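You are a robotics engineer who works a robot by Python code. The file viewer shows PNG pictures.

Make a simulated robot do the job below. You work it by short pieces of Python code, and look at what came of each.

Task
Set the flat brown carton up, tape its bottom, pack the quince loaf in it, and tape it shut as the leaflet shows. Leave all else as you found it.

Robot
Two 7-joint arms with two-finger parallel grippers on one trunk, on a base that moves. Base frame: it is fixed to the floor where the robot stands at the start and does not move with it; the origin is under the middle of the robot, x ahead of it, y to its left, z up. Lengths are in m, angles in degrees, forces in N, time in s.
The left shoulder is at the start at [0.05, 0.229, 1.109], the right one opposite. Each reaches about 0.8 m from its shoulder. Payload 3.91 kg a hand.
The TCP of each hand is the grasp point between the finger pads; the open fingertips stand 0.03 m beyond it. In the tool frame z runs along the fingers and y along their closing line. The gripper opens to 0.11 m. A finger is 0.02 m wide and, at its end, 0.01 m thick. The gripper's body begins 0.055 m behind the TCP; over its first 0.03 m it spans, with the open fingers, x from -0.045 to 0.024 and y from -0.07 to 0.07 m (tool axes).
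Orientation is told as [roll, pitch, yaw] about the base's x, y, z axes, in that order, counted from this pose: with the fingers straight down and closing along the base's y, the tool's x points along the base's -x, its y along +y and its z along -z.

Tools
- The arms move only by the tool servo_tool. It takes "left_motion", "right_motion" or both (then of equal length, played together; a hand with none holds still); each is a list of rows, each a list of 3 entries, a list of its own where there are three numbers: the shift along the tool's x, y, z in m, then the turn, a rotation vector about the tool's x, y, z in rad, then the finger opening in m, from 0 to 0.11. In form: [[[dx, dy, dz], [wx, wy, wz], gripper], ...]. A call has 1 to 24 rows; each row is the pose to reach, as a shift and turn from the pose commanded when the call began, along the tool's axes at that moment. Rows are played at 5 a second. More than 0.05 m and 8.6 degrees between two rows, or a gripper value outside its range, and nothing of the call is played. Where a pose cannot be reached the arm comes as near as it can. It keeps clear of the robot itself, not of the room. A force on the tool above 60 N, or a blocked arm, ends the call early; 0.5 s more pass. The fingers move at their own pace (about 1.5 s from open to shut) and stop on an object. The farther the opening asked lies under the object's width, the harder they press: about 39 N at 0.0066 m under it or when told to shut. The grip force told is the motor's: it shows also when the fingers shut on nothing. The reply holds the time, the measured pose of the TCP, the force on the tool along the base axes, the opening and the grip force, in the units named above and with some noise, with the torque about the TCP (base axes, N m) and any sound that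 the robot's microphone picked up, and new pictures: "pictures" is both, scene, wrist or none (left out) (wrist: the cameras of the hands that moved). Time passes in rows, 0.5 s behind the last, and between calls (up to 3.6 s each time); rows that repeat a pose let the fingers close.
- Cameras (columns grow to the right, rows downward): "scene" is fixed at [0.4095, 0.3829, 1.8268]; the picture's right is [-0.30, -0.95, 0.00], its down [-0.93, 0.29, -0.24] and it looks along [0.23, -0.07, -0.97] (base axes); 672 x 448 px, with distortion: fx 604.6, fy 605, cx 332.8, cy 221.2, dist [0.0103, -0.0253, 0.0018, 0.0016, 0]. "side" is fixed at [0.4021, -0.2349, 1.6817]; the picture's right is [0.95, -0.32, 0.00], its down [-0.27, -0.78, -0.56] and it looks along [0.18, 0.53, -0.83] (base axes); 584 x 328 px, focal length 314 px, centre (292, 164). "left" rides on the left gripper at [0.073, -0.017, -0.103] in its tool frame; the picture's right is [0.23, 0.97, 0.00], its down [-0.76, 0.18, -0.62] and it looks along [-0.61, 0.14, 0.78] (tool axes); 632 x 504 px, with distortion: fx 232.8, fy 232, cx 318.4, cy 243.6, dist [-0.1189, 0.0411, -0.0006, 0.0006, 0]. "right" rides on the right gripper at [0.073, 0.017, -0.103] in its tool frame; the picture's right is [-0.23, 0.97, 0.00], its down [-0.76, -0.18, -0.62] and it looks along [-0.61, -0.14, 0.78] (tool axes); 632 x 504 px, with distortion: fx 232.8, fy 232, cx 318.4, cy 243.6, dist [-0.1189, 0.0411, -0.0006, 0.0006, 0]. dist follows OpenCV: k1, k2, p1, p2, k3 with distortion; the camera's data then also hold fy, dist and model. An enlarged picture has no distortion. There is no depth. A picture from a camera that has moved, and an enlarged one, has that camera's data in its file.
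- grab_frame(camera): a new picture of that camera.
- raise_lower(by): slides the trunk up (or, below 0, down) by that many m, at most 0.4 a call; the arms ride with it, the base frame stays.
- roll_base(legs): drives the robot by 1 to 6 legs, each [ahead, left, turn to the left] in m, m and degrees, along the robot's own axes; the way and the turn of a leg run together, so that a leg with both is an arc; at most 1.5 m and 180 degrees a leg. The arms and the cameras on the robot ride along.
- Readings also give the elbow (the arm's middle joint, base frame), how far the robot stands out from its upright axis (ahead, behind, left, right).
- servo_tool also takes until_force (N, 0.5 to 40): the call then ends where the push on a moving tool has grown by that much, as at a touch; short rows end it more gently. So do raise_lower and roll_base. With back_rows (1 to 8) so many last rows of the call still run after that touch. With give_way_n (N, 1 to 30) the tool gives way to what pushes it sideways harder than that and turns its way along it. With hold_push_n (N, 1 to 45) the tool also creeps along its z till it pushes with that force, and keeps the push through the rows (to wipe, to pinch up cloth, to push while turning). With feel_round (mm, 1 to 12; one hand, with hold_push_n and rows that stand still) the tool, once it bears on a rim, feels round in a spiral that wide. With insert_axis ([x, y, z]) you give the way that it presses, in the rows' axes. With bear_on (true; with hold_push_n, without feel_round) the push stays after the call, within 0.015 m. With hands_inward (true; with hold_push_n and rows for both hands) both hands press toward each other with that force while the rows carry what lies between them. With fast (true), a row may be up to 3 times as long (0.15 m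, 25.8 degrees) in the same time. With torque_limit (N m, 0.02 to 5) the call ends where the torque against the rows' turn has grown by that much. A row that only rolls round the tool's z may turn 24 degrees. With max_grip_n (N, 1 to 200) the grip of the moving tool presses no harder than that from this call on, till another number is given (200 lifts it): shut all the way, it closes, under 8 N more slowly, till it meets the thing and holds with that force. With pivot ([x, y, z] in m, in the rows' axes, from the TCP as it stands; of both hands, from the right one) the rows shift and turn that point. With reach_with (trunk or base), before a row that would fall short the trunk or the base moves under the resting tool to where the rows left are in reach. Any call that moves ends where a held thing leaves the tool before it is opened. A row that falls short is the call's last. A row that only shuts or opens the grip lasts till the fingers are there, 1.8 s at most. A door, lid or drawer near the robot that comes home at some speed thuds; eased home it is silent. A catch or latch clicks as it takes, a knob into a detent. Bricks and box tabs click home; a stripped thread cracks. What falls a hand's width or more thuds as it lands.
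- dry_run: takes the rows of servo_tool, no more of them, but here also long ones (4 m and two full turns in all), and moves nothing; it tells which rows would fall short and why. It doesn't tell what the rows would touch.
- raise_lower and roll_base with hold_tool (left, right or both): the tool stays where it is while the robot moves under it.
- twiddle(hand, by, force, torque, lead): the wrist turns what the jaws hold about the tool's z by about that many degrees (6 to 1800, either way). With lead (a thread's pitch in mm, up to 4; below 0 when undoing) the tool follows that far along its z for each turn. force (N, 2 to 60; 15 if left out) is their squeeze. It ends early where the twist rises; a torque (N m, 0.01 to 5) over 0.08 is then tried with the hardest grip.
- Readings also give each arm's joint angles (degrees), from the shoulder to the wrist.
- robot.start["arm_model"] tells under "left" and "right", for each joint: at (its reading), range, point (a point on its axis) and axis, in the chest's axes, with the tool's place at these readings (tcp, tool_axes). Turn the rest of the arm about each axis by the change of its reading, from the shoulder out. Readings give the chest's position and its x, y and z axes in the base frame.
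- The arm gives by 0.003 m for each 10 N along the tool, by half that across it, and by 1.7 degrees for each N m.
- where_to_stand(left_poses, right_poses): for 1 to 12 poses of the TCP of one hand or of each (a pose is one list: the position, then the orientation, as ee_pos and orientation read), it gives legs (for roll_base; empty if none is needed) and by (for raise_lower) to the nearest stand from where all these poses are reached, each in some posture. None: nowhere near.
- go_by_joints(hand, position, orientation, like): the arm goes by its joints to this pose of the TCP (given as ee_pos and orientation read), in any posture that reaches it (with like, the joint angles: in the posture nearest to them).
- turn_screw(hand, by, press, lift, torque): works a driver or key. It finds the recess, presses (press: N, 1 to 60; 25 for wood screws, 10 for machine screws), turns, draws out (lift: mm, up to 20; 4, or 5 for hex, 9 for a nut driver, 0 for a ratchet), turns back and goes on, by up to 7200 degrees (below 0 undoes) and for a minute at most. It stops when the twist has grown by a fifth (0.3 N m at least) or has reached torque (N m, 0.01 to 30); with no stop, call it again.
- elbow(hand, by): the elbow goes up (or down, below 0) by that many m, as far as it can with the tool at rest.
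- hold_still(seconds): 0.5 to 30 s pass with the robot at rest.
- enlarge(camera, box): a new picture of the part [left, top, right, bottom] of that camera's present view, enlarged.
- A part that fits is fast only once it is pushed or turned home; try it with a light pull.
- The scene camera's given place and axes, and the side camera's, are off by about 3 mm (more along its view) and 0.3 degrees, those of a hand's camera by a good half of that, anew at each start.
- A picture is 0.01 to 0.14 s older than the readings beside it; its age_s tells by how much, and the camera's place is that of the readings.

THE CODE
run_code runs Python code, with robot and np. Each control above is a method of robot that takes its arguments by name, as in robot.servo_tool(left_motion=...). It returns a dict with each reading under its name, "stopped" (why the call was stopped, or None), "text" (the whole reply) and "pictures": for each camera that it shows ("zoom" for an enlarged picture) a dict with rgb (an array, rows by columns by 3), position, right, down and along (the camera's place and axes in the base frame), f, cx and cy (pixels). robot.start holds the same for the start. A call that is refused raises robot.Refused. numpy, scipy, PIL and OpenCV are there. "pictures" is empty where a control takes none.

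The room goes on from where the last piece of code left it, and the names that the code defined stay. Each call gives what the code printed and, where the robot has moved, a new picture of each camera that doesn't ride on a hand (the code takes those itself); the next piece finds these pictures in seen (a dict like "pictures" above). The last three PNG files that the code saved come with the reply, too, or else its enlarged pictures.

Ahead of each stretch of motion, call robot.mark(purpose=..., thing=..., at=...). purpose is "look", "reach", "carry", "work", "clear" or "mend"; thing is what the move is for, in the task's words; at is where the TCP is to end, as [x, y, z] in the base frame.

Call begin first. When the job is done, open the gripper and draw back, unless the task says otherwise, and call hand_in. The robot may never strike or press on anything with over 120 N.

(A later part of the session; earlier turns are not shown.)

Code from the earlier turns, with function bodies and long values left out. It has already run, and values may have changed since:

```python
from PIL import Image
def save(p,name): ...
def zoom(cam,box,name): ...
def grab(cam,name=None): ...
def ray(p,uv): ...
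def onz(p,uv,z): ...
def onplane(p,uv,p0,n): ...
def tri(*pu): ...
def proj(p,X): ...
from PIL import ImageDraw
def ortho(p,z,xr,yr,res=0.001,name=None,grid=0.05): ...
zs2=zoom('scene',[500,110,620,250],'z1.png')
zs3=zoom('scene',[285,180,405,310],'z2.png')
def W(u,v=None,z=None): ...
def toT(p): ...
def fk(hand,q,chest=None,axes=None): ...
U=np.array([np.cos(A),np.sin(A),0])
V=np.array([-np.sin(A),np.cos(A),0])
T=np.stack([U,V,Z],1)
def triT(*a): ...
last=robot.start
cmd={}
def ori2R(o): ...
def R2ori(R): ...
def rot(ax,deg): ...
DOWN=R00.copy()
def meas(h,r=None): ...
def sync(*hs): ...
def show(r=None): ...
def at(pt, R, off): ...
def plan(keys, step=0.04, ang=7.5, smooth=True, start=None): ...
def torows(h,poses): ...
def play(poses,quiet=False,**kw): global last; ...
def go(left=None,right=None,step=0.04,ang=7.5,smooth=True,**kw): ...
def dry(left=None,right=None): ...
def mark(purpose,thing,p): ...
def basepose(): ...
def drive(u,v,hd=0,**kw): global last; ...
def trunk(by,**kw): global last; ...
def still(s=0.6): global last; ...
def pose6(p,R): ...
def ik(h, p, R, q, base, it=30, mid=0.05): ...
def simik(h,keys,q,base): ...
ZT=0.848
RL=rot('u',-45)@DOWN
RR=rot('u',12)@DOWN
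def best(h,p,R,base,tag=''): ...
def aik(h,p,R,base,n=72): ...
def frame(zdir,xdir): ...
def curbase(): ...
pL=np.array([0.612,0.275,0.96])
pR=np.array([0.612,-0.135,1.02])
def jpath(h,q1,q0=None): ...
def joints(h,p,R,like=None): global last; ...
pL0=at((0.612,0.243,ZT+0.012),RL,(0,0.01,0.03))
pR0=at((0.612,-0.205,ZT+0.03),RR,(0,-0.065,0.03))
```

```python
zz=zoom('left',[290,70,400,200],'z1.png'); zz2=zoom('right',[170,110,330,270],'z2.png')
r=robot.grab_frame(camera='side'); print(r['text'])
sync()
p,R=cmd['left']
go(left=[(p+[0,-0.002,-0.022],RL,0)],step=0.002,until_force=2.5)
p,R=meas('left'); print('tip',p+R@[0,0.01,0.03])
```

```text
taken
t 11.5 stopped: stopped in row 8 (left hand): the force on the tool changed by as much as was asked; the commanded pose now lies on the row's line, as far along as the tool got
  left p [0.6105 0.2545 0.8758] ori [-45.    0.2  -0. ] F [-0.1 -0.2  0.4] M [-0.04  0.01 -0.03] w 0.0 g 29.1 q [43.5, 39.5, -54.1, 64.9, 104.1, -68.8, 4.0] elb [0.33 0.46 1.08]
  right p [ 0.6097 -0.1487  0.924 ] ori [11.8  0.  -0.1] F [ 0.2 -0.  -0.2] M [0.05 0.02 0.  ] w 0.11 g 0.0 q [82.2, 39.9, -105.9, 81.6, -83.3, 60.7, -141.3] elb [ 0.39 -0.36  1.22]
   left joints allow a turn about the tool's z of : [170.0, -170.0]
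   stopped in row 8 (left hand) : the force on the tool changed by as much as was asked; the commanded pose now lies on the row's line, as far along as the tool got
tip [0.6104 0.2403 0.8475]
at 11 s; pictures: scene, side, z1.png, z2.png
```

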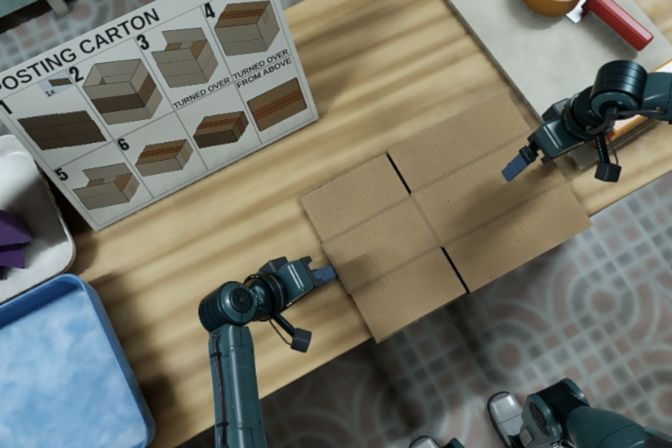

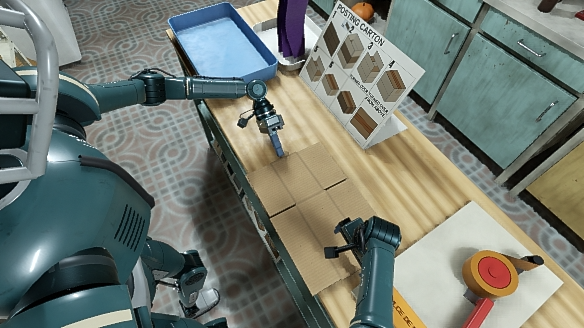

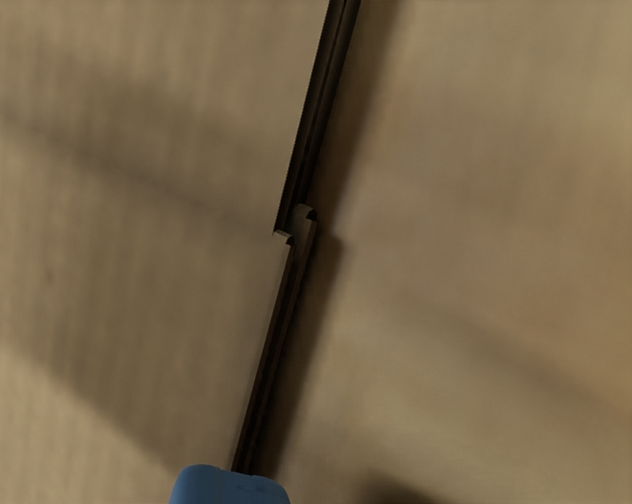

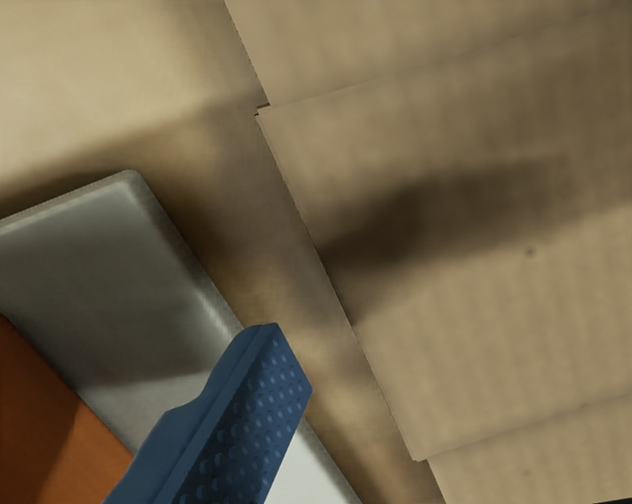

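```python
print(triT((zz2,(257,108)),(zs2,(356,227))), triT((zz2,(414,461)),(zs2,(252,64))), triT((zz,(291,236)),(zs3,(349,395))))
sync('right')
pa=at((0.612,-0.204,ZT+0.003),RR,(0,-0.065,0.03))
mark('reach','flat brown carton',pa)
go(right=[(pa,RR,0.11)],step=0.008,quiet=True)
mark('work','flat brown carton',pa+[0,0.02,0])
go(right=[(pa+[0,0.026,0],RR,0.11)],step=0.0015,until_force=4)
p,R=meas('right'); print('pad tip',p+R@[0,-0.055,0.03])
zz=zoom('left',[250,20,450,260],'z1.png'); zz2=zoom('right',[170,110,330,270],'z2.png')
```

```text
(array([ 0.5601, -0.1849,  0.863 ]), [0.0002, 0.0002]) (array([ 0.6627, -0.1865,  0.8615]), [0.0005, 0.0005]) (array([0.5652, 0.2243, 0.8533]), [0.0005, 0.0005])
t 16.5 stopped: stopped in row 17 (right hand): the force on the tool changed by as much as was asked; the commanded pose now lies on the row's line, as far along as the tool got
  left p [0.6107 0.255  0.8761] ori [-45.    0.1   0. ] F [0.5 0.7 0.2] M [-0.01  0.    0.05] w 0.0 g 29.1 q [43.5, 39.5, -54.1, 64.9, 104.1, -68.8, 4.0] elb [0.33 0.46 1.09]
  right p [ 0.614  -0.1271  0.8929] ori [11.8 -0.1 -0. ] F [ 0.2 -0.1  0.4] M [ 0.03 -0.03 -0.02] w 0.11 g 0.1 q [78.7, 35.2, -106.0, 77.6, -84.9, 58.2, -140.3] elb [ 0.4  -0.34  1.2 ]
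   right joints allow a turn about the tool's z of : [320.0, -30.0]
   stopped in row 17 (right hand) : the force on the tool changed by as much as was asked; the commanded pose now lies on the row's line, as far along as the tool got
pad tip [ 0.6141 -0.1748  0.8523]
at 17 s; pictures: scene, side, z1.png, z2.png
```

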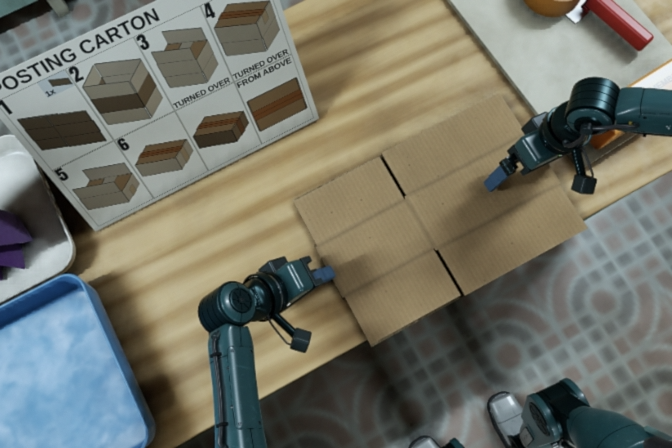

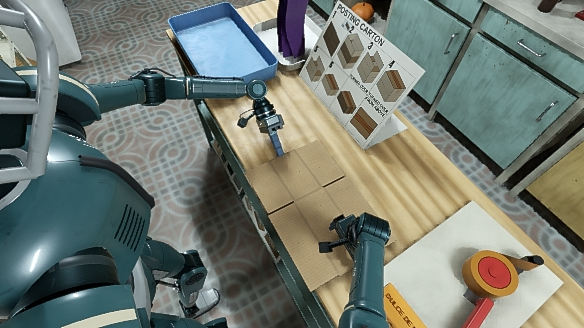

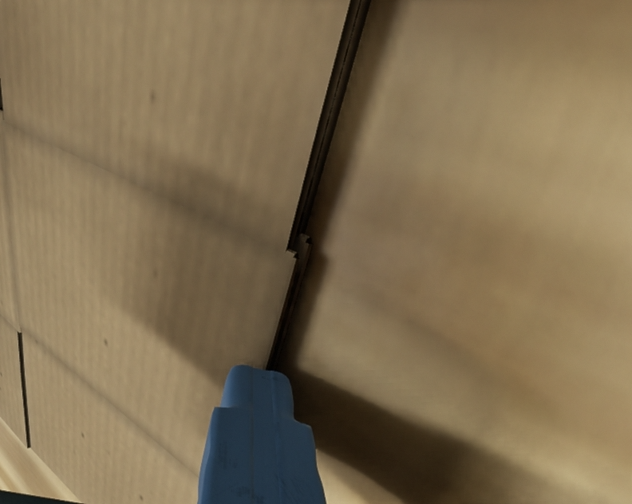

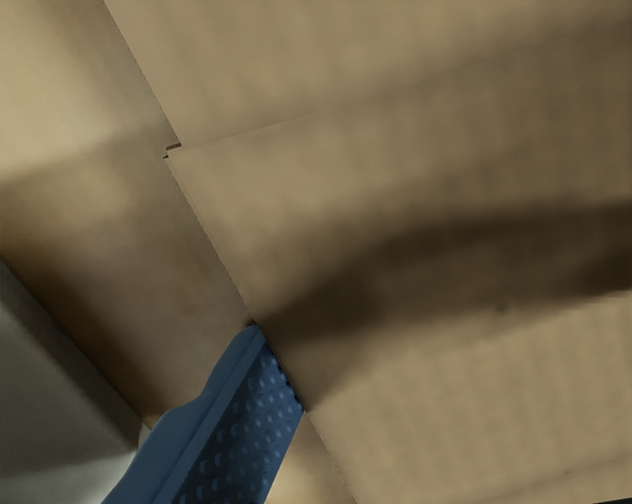

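```python
tip0=p+R@[0,-0.055,0.03]
def rkey(dv,dz,al,g=0.11):
    R=rot('u',al)@DOWN; return (at(tip0+[0,dv,dz],R,(0,-g/2,0.03)),R,g)
ks=[rkey(0.0012,0.002,12.5),rkey(0.0028,0.012,17),rkey(0.0058,0.026,23),rkey(0.0105,0.039,29),rkey(0.0175,0.052,35)]
mark('work','flat brown carton',ks[-1][0])
go(right=ks,step=0.006,until_force=20)
still(0.6)
L=grab('left','l.png'); R_=grab('right','r.png')
```

```text
dev right [-0.0018 -0.002   0.0005] 0.7
t 20.0 stopped: None
  left p [0.6116 0.2602 0.8788] ori [-44.6   0.1   0. ] F [-0.2  6.2  1.5] M [ 0.14 -0.03 -0.09] w 0.0 g 29.4 q [43.7, 39.8, -54.1, 64.9, 103.9, -69.1, 4.0] elb [0.33 0.47 1.09]
  right p [ 0.6123 -0.1315  0.9609] ori [34.3  0.2 -0.1] F [-0.2 -5.7  0.4] M [-0.27  0.01  0.05] w 0.11 g 0.5 q [74.6, 46.4, -92.4, 80.5, -65.5, 58.1, -158.2] elb [ 0.37 -0.39  1.2 ]
   right joints allow a turn about the tool's z of : [360.0, -10.0]
t 20.6 stopped: None
  left p [0.6116 0.2601 0.8787] ori [-44.6   0.1   0. ] F [0.7 7.1 2.2] M [0.09 0.02 0.04] w 0.0 g 28.7 q [43.7, 39.7, -54.1, 64.9, 103.9, -69.1, 4.1] elb [0.33 0.47 1.09]
  right p [ 0.6117 -0.1312  0.9591] ori [34.5  0.  -0.1] F [-0.4 -5.6  0.1] M [-0.26  0.02  0.04] w 0.11 g 0.2 q [74.5, 46.4, -92.3, 80.6, -65.4, 57.9, -158.4] elb [ 0.36 -0.39  1.2 ]
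   left_mean force : [-1.65, 6.28, 1.8]
   right_mean force : [1.26, -5.42, 0.25]
at 21 s; pictures: scene, side, l.png, r.png
```

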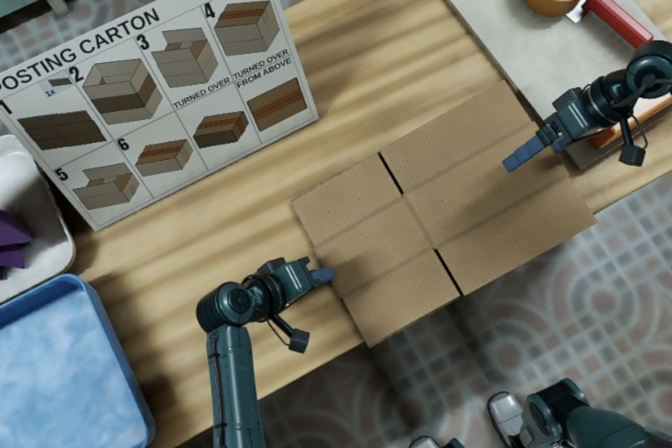

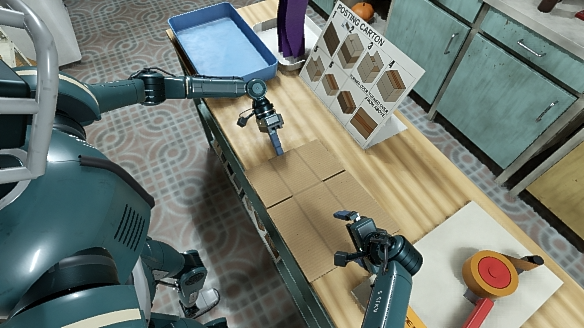

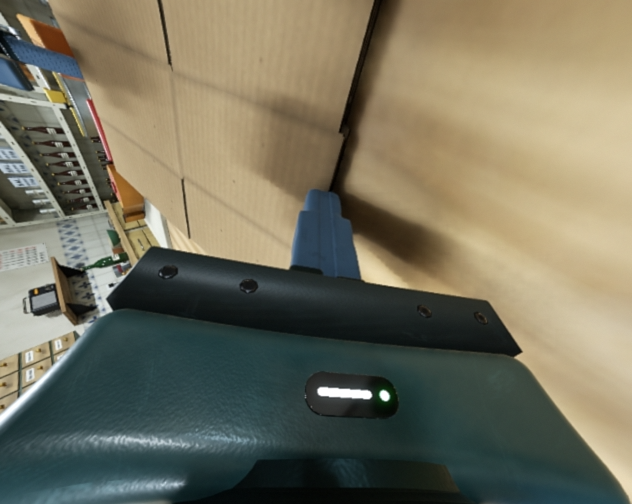

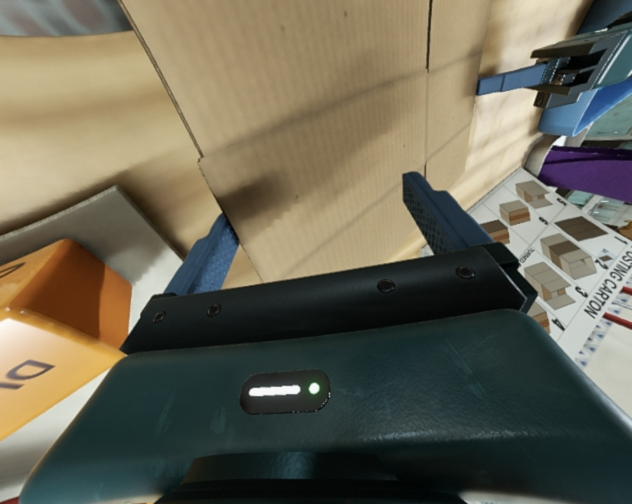

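```python
S=seen['scene']; D=seen['side']
print('near slit root',triT((S,(434,248)),(L,(171,70)),(R_,(427,69))))
print('far slit root',triT((S,(402,194)),(L,(183,179))))
print('near right crease',triT((S,(569,168)),(R_,(200,158))))
print('near left crease',triT((S,(342,298)),(L,(342,132))))
za=zoom('side',[235,130,400,300],'z1.png'); zb=zoom('scene',[330,200,610,360],'z2.png'); zc=zoom('left',[280,0,440,220],'z3.png')
```

```text
near slit root (array([0.5634, 0.0723, 0.885 ]), [0.0002, 0.0009, 0.0007])
far slit root (array([0.664 , 0.0726, 0.8849]), [0.0006, 0.0006])
near right crease (array([ 0.565 , -0.1657,  0.9299]), [0.0049, 0.0049])
near left crease (array([0.5649, 0.2362, 0.8519]), [0.0003, 0.0003])
at 21 s; pictures: z1.png, z2.png, z3.png
```

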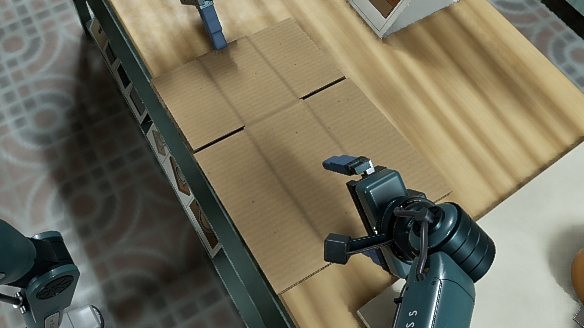

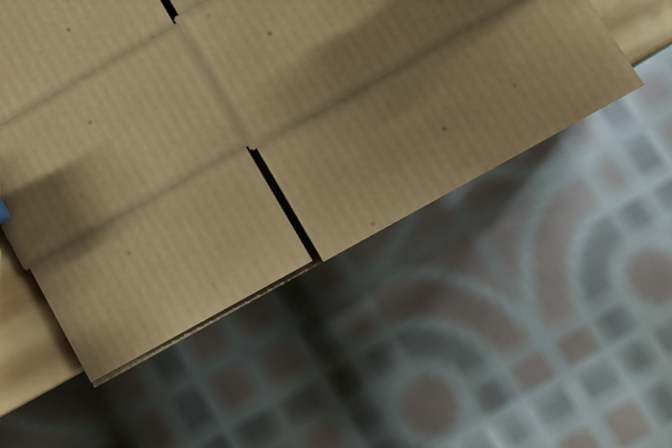

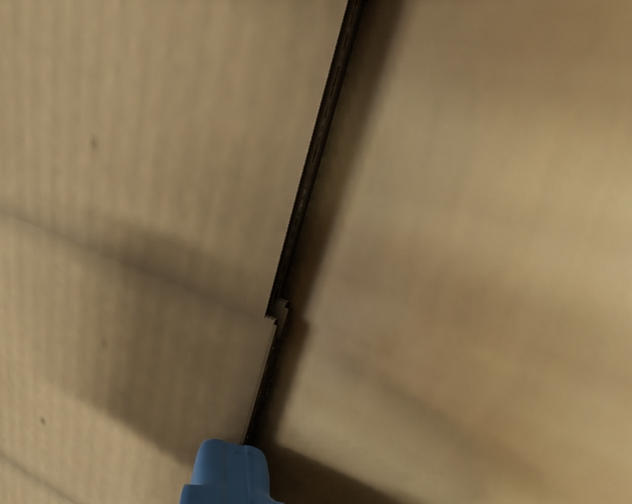

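```python
ks=[rkey(0.0175+0.016,0.052,35)]
mark('work','flat brown carton',ks[-1][0])
go(right=ks,step=0.002,until_force=22)
L=grab('left','l.png'); R_=grab('right','r.png')
```

```text
t 22.6 stopped: None
  left p [0.6127 0.2578 0.8788] ori [-44.8   0.    0. ] F [0.7 4.2 3.2] M [ 0.04 -0.02  0.03] w 0.0 g 28.8 q [43.6, 39.7, -54.1, 65.0, 104.0, -68.9, 4.1] elb [0.33 0.46 1.09]
  right p [ 0.6132 -0.1141  0.9607] ori [34.8  0.   0. ] F [ 0.1 -3.9  0.4] M [-0.1   0.02  0.03] w 0.11 g 0.0 q [74.6, 44.6, -92.3, 80.8, -66.2, 57.1, -156.5] elb [ 0.37 -0.38  1.2 ]
   right joints allow a turn about the tool's z of : [360.0, -10.0]
at 23 s; pictures: scene, side, l.png, r.png
```

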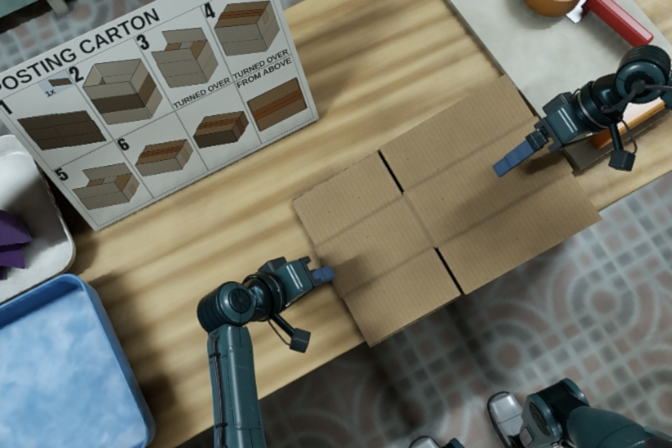

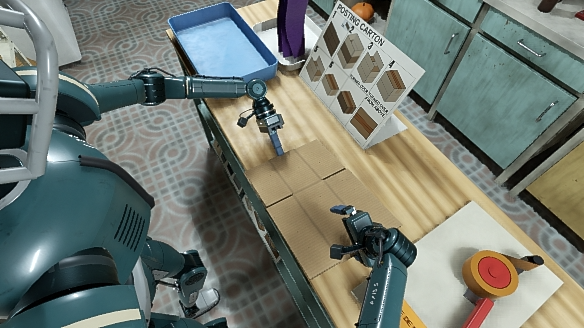

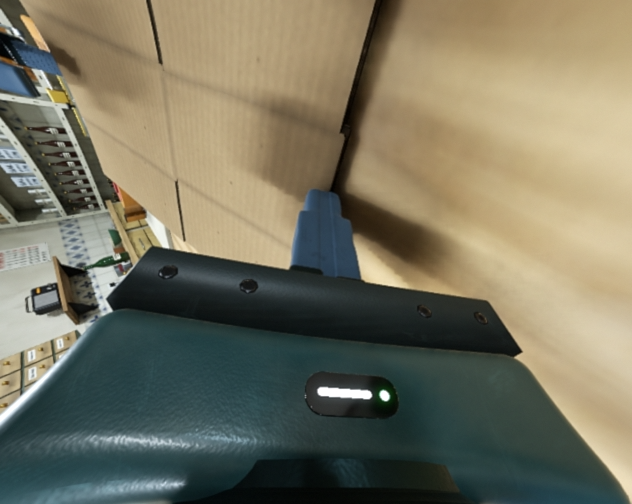

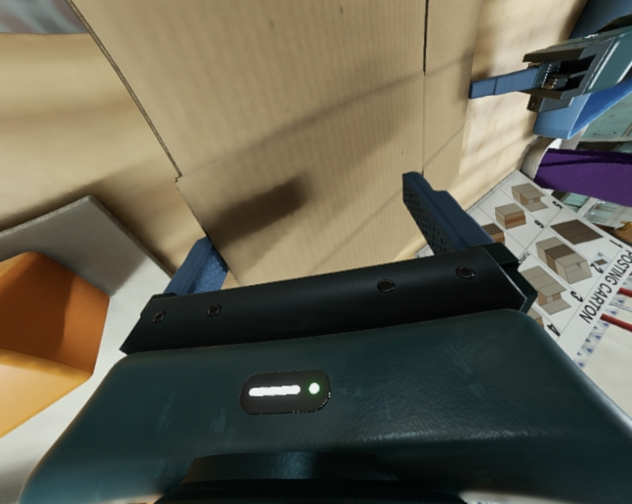

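```python
p,R=meas('right')
e=toT(onplane(R_,(207,236),W(p+R@[0,-0.055,0]),W(R[:,1]))); print('edge',e,R.T@(e-p))
R48=rot('u',48)@DOWN
e1=np.array([0.613,e[1]-0.001,0.928])
k1=(at(e1,R48,(0,-0.054,-0.045)),R48,0.11)
mark('work','flat brown carton',k1[0]+[0,0.025,0])
pl,Rl=cmd['left']
go(left=[(pl+[0,-0.002,-0.0035],RL,0)],right=[k1],step=0.008,until_force=20)
if not last['stopped']:
    go(right=[(k1[0]+[0,0.028,-0.002],R48,0.11)],step=0.002,until_force=30)
L=grab('left','l.png'); R_=grab('right','r.png')
```

```text
edge [ 0.5942 -0.1649  0.9375] [ 0.0189 -0.055  -0.0099]
  dev left [0.0019 0.0019 0.0061] 0.4
  dev right [-0.0021  0.0003 -0.0014] 0.3
t 24.8 stopped: None
  left p [0.6124 0.2543 0.8784] ori [-45.3  -0.2   0. ] F [-1.5  4.5  8.7] M [-0.12  0.05 -0.03] w 0.0 g 28.4 q [43.6, 39.1, -53.9, 64.4, 104.2, -68.9, 3.6] elb [0.33 0.46 1.08]
  right p [ 0.6109 -0.0961  0.9366] ori [48.2 -0.1 -0.2] F [ 0.4 -0.3 -0.7] M [ 0.07 -0.03  0.01] w 0.11 g 0.0 q [64.2, 43.1, -84.9, 74.9, -55.1, 54.3, -170.7] elb [ 0.36 -0.37  1.15]
   left joints allow a turn about the tool's z of : [170.0, -170.0]
   right joints allow a turn about the tool's z of : [360.0, 0.0]
  dev right [ 0.0002 -0.0116  0.0007] 0.9
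t 28.3 stopped: None
  left p [0.6144 0.2631 0.8793] ori [-44.4  -0.2   0.2] F [ 0.4 16.3  9.1] M [ 0.17  0.04 -0.09] w 0.0 g 28.8 q [43.8, 39.7, -54.0, 64.2, 103.8, -69.1, 3.6] elb [0.33 0.47 1.09]
  right p [ 0.6132 -0.0799  0.9367] ori [47.1  0.   0.2] F [  0.1 -22.2   4.9] M [-0.34  0.07  0.4 ] w 0.11 g 0.1 q [65.9, 41.0, -87.3, 74.8, -55.7, 52.8, -168.6] elb [ 0.37 -0.37  1.16]
   right joints allow a turn about the tool's z of : [360.0, 0.0]
at 28 s; pictures: scene, side, l.png, r.png
```

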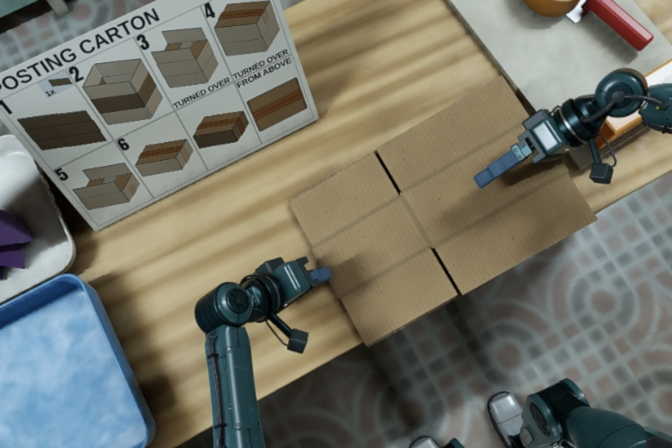

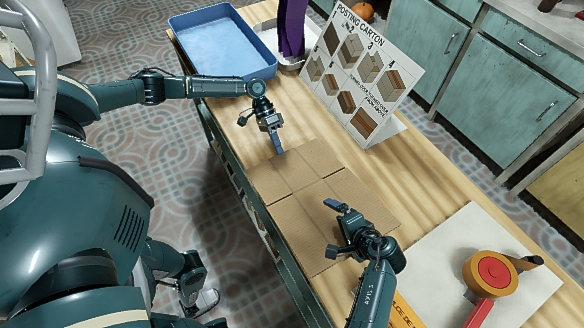

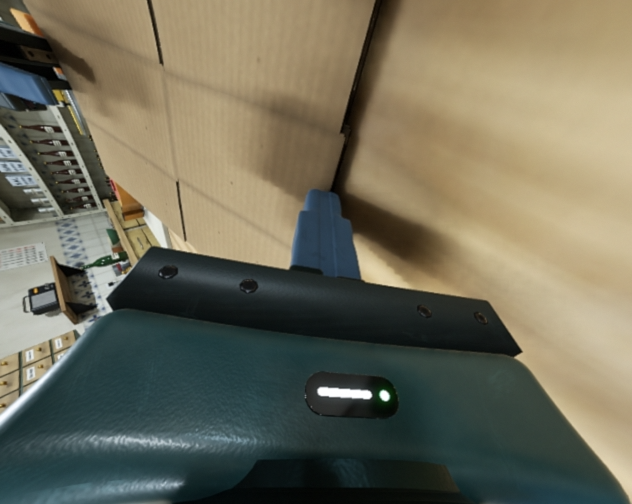

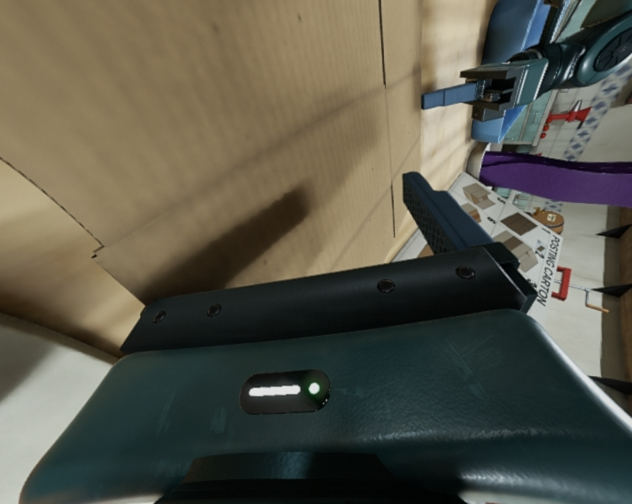

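```python
za=zoom('side',[235,165,335,225],'z1.png'); zb=zoom('scene',[350,255,490,350],'z2.png'); zc=zoom('left',[0,0,400,300],'z3.png')
```

```text
at 28 s; pictures: z1.png, z2.png, z3.png
```

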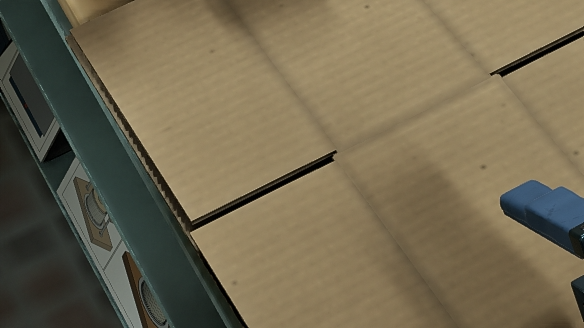

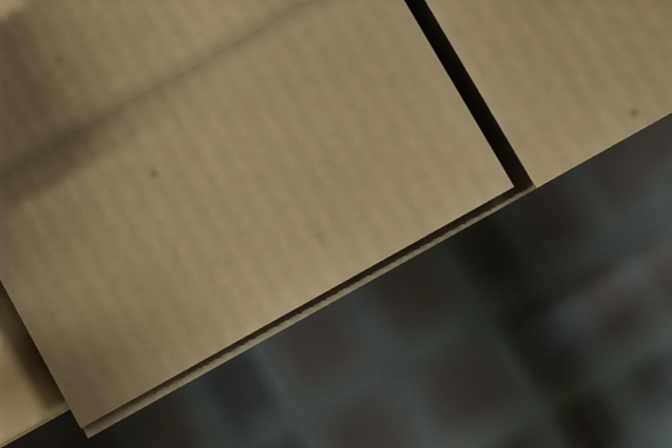

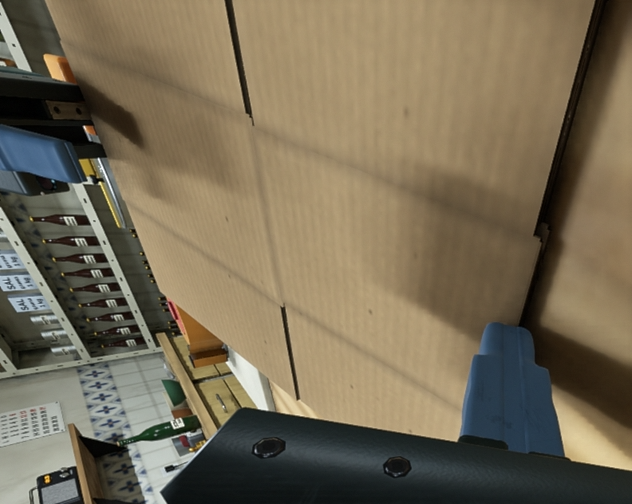

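```python
p,R=meas('right'); print(p+R@[0,-0.055,-0.04])
def ckey(e,al,g,depth,pitch=0):
    R=rot('u',al)@DOWN@rot('z',pitch); return (at(e,R,(0,-max(g/2-0.004,0),depth)),R,g)
ks=[ckey((0.612,-0.166,0.935),48,0.11,-0.04),ckey((0.612,-0.158,0.97),58,0.075,-0.033),ckey((0.612,-0.146,1.0),68,0.03,-0.025),ckey((0.612,-0.146,1.0),68.5,0.0,-0.025)]
HUP=frame((0,1,0),(0,0,1))
k2=[ckey((0.60,-0.11,1.015),82,0,-0.025,20),ckey((0.58,-0.06,1.015),90,0,-0.025,60),ckey((0.56,-0.02,0.995),90,0,-0.025,90)]
print(k2[-1][1],HUP)
dry(right=ks+k2)
RLd=rot('z',90)@DOWN
dry(left=[((0.59,0.33,0.93),RL,0.0),((0.47,0.36,1.05),rot('z',35)@rot('u',-25)@DOWN,0.02),((0.49,0.12,1.15),RLd,0.04)])
```

```text
[ 0.6134 -0.1466  0.9236]
[[-0.  1.  0.]
 [ 0.  0.  1.]
 [ 1.  0. -0.]] [[0. 1. 0.]
 [0. 0. 1.]
 [1. 0. 0.]]
every row is in reach
every row is in reach
at 28 s; pictures: scene, side
```

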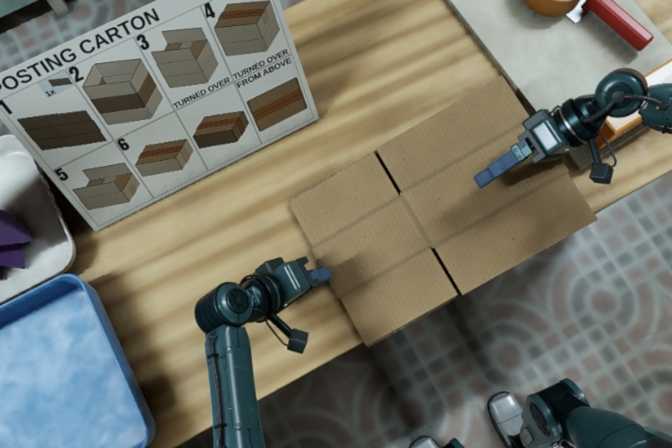

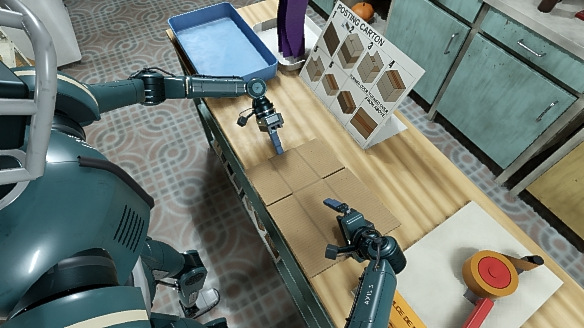

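```python
mark('reach','flat brown carton',ks[-1][0])
P_=plan({'right':ks[:3]},step=0.012,ang=3)
P_['right'].append((ks[2][0],ks[2][1],0.015))
P_['right'].append(ks[3]); P_['right'].append(ks[3])
play(P_)
L=grab('left','l.png'); R_=grab('right','r.png')
```

```text
dev right [-0.0008  0.0024 -0.001 ] 0.1
t 32.5 stopped: None
  left p [0.6125 0.2531 0.8781] ori [-45.3  -0.1   0. ] F [-0.6  1.7  6.5] M [-0.03  0.02  0.02] w 0.0 g 28.6 q [43.5, 39.0, -54.0, 64.4, 104.1, -68.8, 3.6] elb [0.33 0.46 1.09]
  right p [ 0.6112 -0.1203  0.9898] ori [68.4 -0.1  0. ] F [ 0.6 -0.3  0.5] M [-0.18  0.01 -0.02] w 0.009 g 38.5 q [35.5, 32.5, -26.9, 70.6, -71.6, 82.1, -172.3] elb [ 0.32 -0.34  1.05]
   right joints allow a turn about the tool's z of : [360.0, 0.0]
at 33 s; pictures: scene, side, l.png, r.png
```

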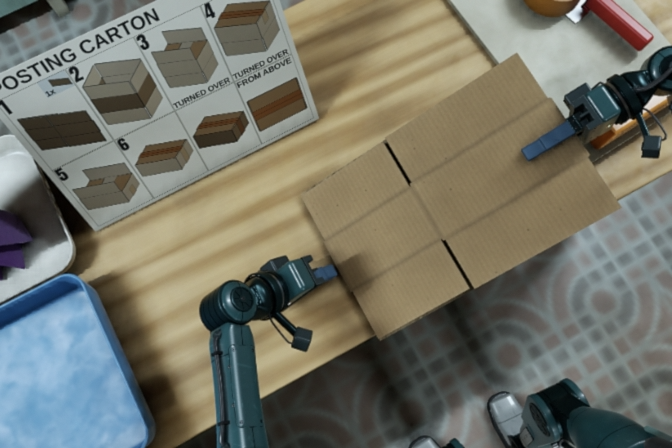

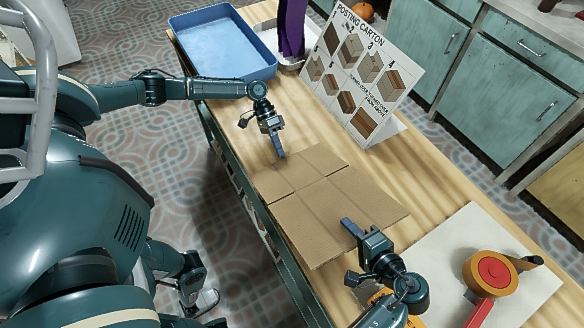

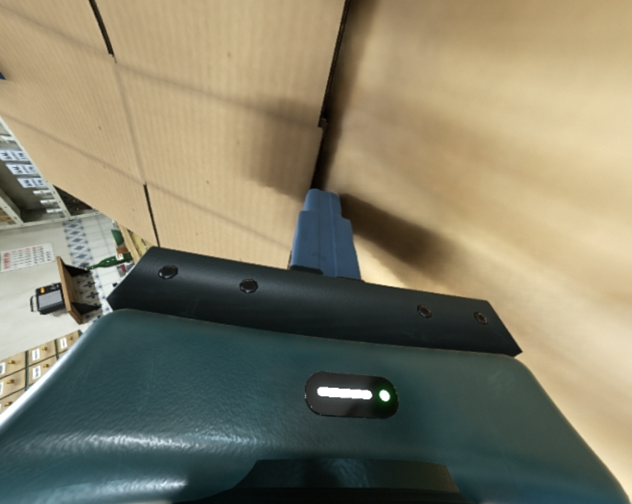

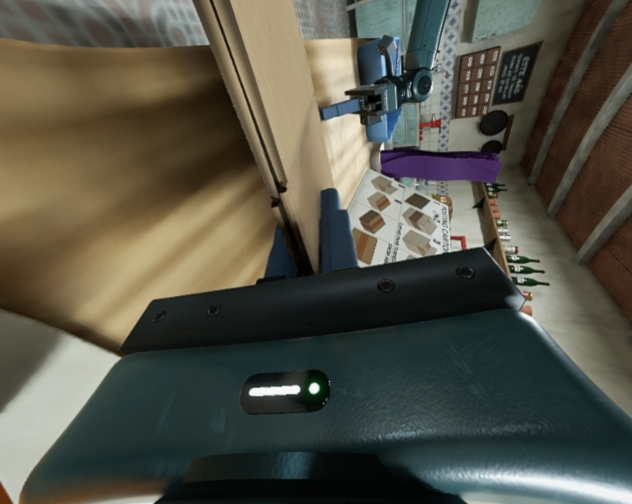

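```python
def boxpts(x,y,z,d=0.008):
    g=[np.linspace(a,b,max(2,int(abs(b-a)/d)+1)) for a,b in (x,y,z)]
    return np.stack(np.meshgrid(*g,indexing='ij'),-1).reshape(-1,3)
def sphere(c,r,n=120):
    i=np.arange(n)+.5; ph=np.arccos(1-2*i/n); th=np.pi*(1+5**.5)*i
    return np.array(c)+r*np.stack([np.cos(th)*np.sin(ph),np.sin(th)*np.sin(ph),np.cos(ph)],1)
def handparts(h,g):
    s=-1 if h=='left' else 1
    f=np.concatenate([boxpts((-.01,.01),(g/2,g/2+.01),(0.008,0.03),.005),boxpts((-.012,.012),(g/2,g/2+.017),(-0.055,0.008))])
    return {'f+':f,'f-':f*[1,-1,1],'body':np.concatenate([boxpts((-.024,.024),(-.066,.066),(-.11,-.055),.012),boxpts((-.052,-.024),(-.022,.022),(-.115,-.07),.012),sphere((0,0,-.13),.045)]),
            'wrist':sphere((0,0,-.19),.055),'cam':sphere((.079,.018*s,-.111),.022,60)}
def handpts(h,p,R,g,parts=None):
    return {k:v@R.T+p for k,v in handparts(h,g).items() if parts is None or k in parts}
def boxdist(P,c,R,hs):
    q=np.abs((P-c)@R)-hs
    return (np.linalg.norm(np.maximum(q,0),axis=1)+np.minimum(q.max(1),0)).min()
from scipy.spatial import cKDTree
def hhdist(a,b):
    return cKDTree(np.concatenate(list(a.values()))).query(np.concatenate(list(b.values())))[0].min()
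kL=[((0.60,0.32,0.97),RL,0.01),((0.53,0.35,1.13),rot('z',25)@rot('u',-28)@DOWN,0.03),((0.48,0.27,1.19),rot('z',60)@rot('u',-10)@DOWN,0.03),((0.495,0.125,1.15),RLd,0.03)]
kR=[ckey((0.612,-0.14,1.01),72,0,-0.025,3)]+k2
P_=plan({'left':kL,'right':kR},ang=6)
for (pl,Rl,gl),(pr,Rr,gr) in zip(P_['left'],P_['right']):
    H=handpts('left',pl,Rl,gl); print(round(min(boxdist(v,pr+Rr@[0,0,0.18],Rr,np.array([.137,.006,.206])) for v in H.values()),3), round(min((pr+Rr@[x,0,z])[2] for x in(-.137,.137) for z in (-.025,.386)),3),end=' | ')
dry(left=kL,right=kR)
```

```text
0.024 0.859 | 0.053 0.868 | 0.074 0.876 | 0.086 0.882 | 0.098 0.888 | 0.107 0.894 | 0.112 0.9 | 0.111 0.906 | 0.105 0.911 | 0.091 0.907 | 0.074 0.903 | 0.06 0.9 | 0.051 0.898 | 0.044 0.897 | 0.039 0.896 | 0.029 0.896 | 0.026 0.89 | 0.023 0.883 | 0.022 0.876 | 0.025 0.87 | 0.03 0.864 | 0.029 0.858 | every row is in reach
at 33 s; pictures: scene, side
```

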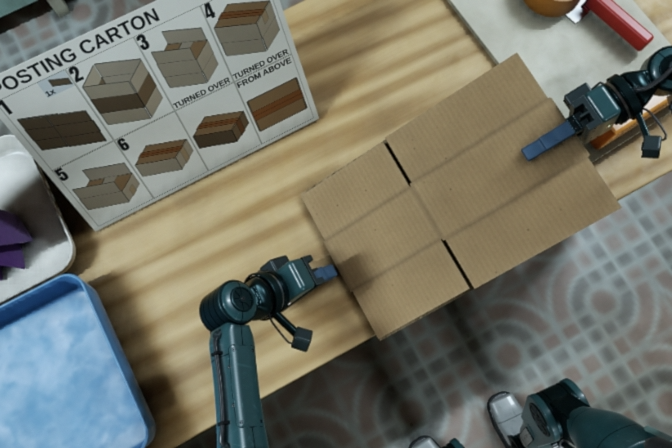

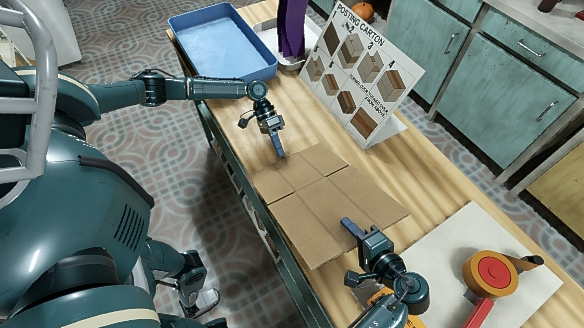

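```python
mark('carry','flat brown carton',kR[-1][0])
play(P_)
L=grab('left','l.png'); R_=grab('right','r.png')
```

```text
dev left [-0.0025  0.0004 -0.0004] 0.2
t 37.4 stopped: None
  left p [0.4925 0.1254 1.1496] ori [ 0.1 -0.1 90.1] F [-0.6  0.1  0.4] M [ 0.02 -0.05  0.01] w 0.0298 g 0.1 q [98.2, 29.5, -84.2, 108.7, 100.2, -97.1, 170.6] elb [0.42 0.41 1.3 ]
  right p [0.5597 0.0058 0.9967] ori [-158.1   89.8  112. ] F [-0.3  0.3 -1.6] M [-0.2  -0.02  0.  ] w 0.009 g 39.0 q [26.5, 26.7, -36.1, 80.9, -53.7, 63.6, -90.4] elb [ 0.29 -0.31  1.01]
   left joints allow a turn about the tool's z of : [340.0, 0.0]
   right joints allow a turn about the tool's z of : [320.0, -90.0]
at 37 s; pictures: scene, side, l.png, r.png
```

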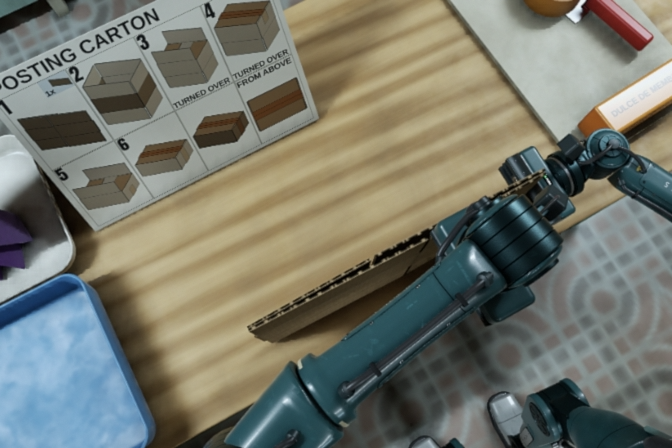

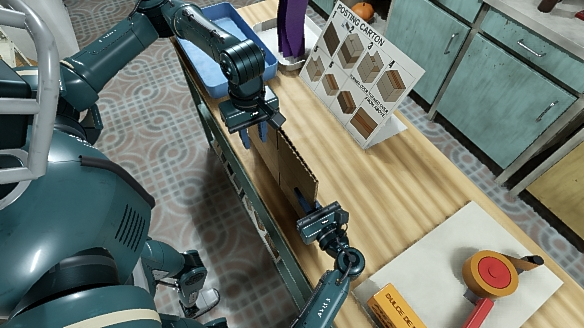

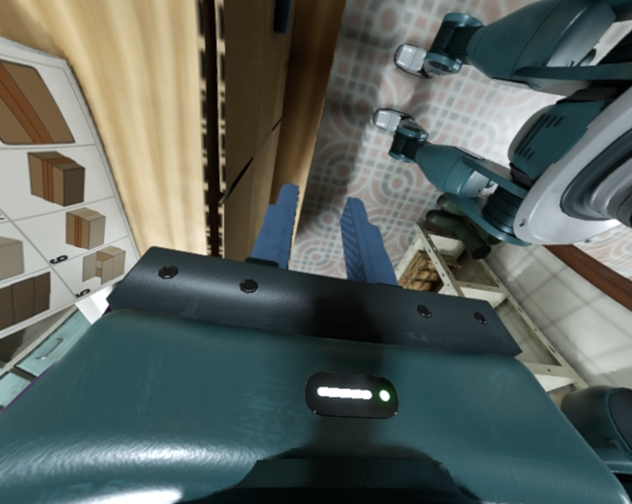

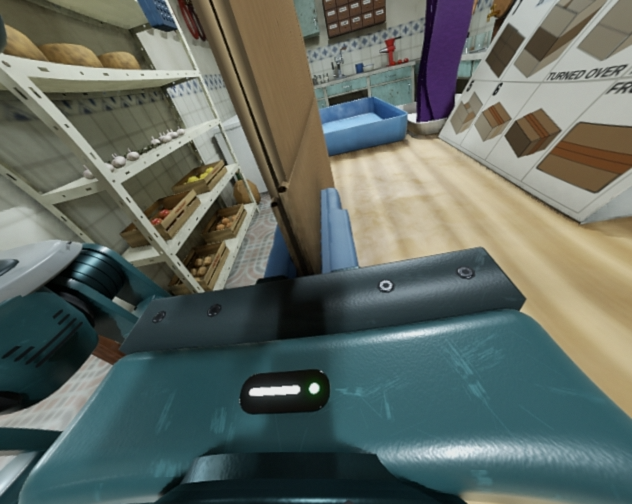

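```python
za=zoom('left',[150,110,330,270],'z1.png'); zb=zoom('scene',[340,200,460,290],'z2.png')
def overlay(p,pts,name,col=(255,0,0)):
    I=Image.fromarray(p['rgb']); d=ImageDraw.Draw(I)
    for X in pts:
        X=np.atleast_2d(X); uv=np.atleast_2d(proj(p,X@T.T))
        if len(X)==1: x,y=uv[0]; d.ellipse([x-2,y-2,x+2,y+2],outline=col)
        else:
            XX=np.concatenate([np.linspace(a,b,12) for a,b in zip(X[:-1],X[1:])]); d.line([tuple(q) for q in proj(p,XX@T.T)],fill=col)
    I.save(name)
def onu(p,uv,u): return toT(onplane(p,uv,W(u,0,0),U))
def onv(p,uv,v): return toT(onplane(p,uv,W(0,v,0),V))
def onzT(p,uv,z): return toT(onz(p,uv,z))
S=seen['scene']; D=seen['side']
print(onu(L,(222,200),0.556),onu(L,(280,121),0.556), onzT(S,(249,327),1.13),onzT(S,(547,174),1.13),onzT(S,(371,261),1.13))
```

```text
[0.556  0.1335 1.1201] [0.556  0.1388 0.829 ] [0.5594 0.3641 1.13  ] [ 0.5541 -0.0342  1.13  ] [0.5606 0.2049 1.13  ]
at 37 s; pictures: z1.png, z2.png
```

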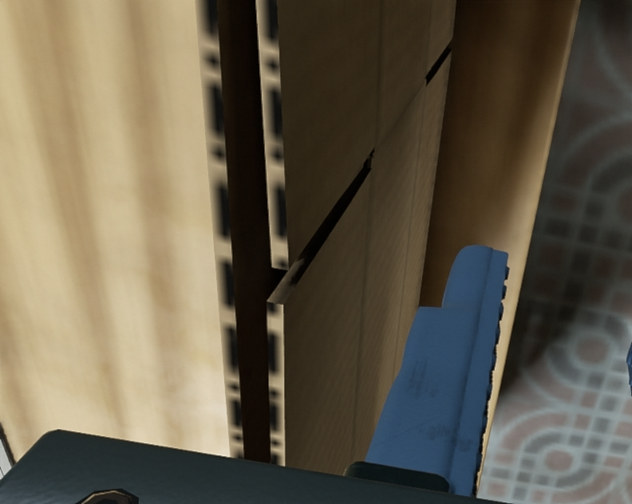

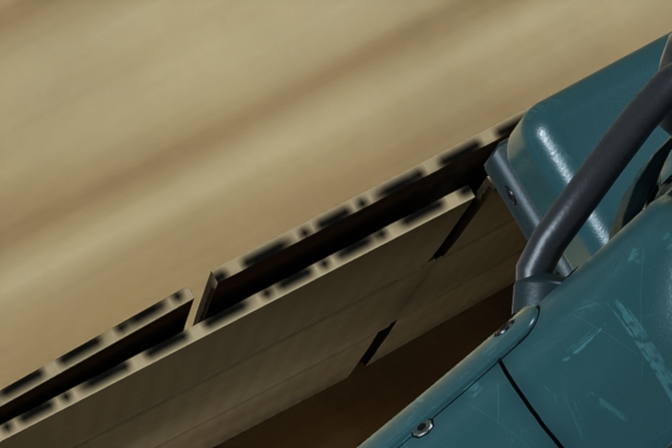

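```python
print('BL corner',triT((za,(284,305)),(zb,(474,196))))
print('BS corner',triT((za,(289,267)),(zb,(492,190))))
print('root',triT((za,(374,165)),(zb,(436,259))))
print('bottom',triT((za,(428,84)),(zb,(388,328))))
print(onzT(zb,(215,275),1.128))
```

```text
BL corner (array([0.5524, 0.1325, 1.1262]), [0.0002, 0.0002])
BS corner (array([0.5526, 0.1265, 1.1207]), [0.0005, 0.0005])
root (array([0.5516, 0.13  , 1.0437]), [0.0, 0.0])
bottom (array([0.5511, 0.13  , 0.9392]), [0.0002, 0.0002])
[0.5643 0.1965 1.128 ]
at 37 s; pictures: none, as the robot has not moved
```

```python
sync('left')
mark('reach','flat brown carton',(0.554,0.168,1.112))
go(left=[((0.512,0.108,1.125),RLd,0.03),((0.549,0.108,1.122),RLd,0.03)],step=[0.02,0.01])
L=grab('left','l0.png')
go(left=[((0.549,0.14,1.12),RLd,0.03),((0.551,0.168,1.112),RLd,0.024)],step=0.01,until_force=8)
za=zoom('left',[200,60,440,280],'z1.png')
```

```text
dev left [ 0.0016 -0.0008  0.0014] 0.5
t 38.9 stopped: None
  left p [0.5506 0.1072 1.1234] ori [ 0.4  0.1 89.7] F [-9.  -0.1  2.3] M [-0.03  0.22  0.03] w 0.0286 g 0.1 q [94.8, 23.9, -86.3, 94.9, 95.3, -95.2, 161.4] elb [0.44 0.39 1.29]
  right p [0.5641 0.005  0.995 ] ori [ -81.2   88.5 -173.1] F [ 8.9  0.7 -3.3] M [-0.38  0.84 -0.85] w 0.0092 g 38.7 q [26.1, 27.1, -36.1, 81.5, -54.0, 61.4, -88.6] elb [ 0.29 -0.31  1.01]
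   left joints allow a turn about the tool's z of : [330.0, -10.0]
t 40.1 stopped: stopped in row 2 (left hand): the force on the tool changed by as much as was asked; the commanded pose now lies on the row's line, as far along as the tool got
  left p [0.5501 0.1118 1.1238] ori [ 0.6  0.8 89.4] F [-2.9  1.3  0.6] M [0.   0.08 0.05] w 0.0296 g 0.0 q [94.4, 24.9, -85.9, 95.6, 95.4, -95.2, 160.7] elb [0.44 0.39 1.28]
  right p [0.5659 0.0059 0.9938] ori [ -76.1   87.9 -168.9] F [ 3.2 -1.4 -2.3] M [-0.19  0.32 -0.32] w 0.0091 g 39.1 q [26.0, 27.1, -36.3, 81.9, -54.4, 60.4, -87.7] elb [ 0.28 -0.31  1.01]
   left joints allow a turn about the tool's z of : [330.0, -10.0]
   stopped in row 2 (left hand) : the force on the tool changed by as much as was asked; the commanded pose now lies on the row's line, as far along as the tool got
at 40 s; pictures: scene, side, l0.png, z1.png
```

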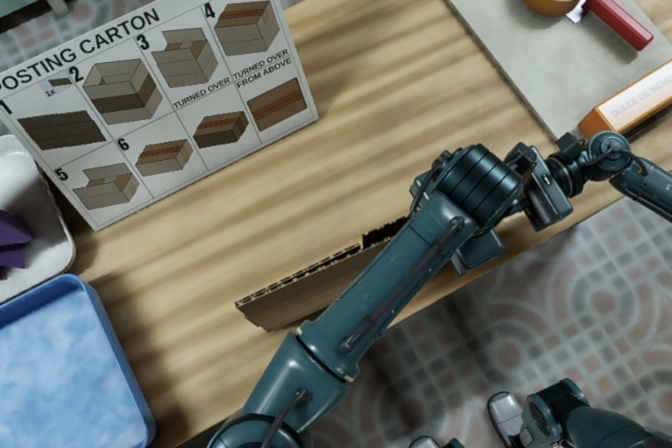

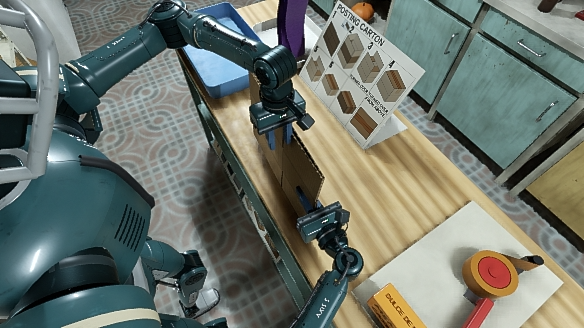

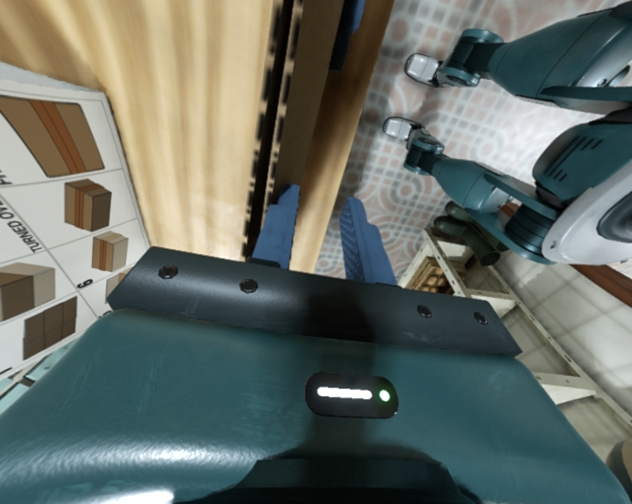

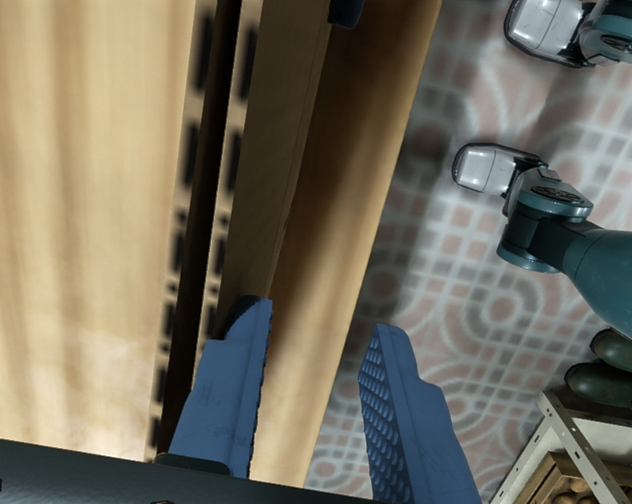

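```python
zb=zoom('scene',[320,190,440,280],'z1.png'); zc=zoom('side',[235,95,335,185],'z2.png'); zr=zoom('right',[130,0,400,230],'z3.png')
print(onzT(seen['scene'],(236,305),1.126))
```

```text
[0.5894 0.3667 1.126 ]
at 40 s; pictures: z1.png, z2.png, z3.png
```

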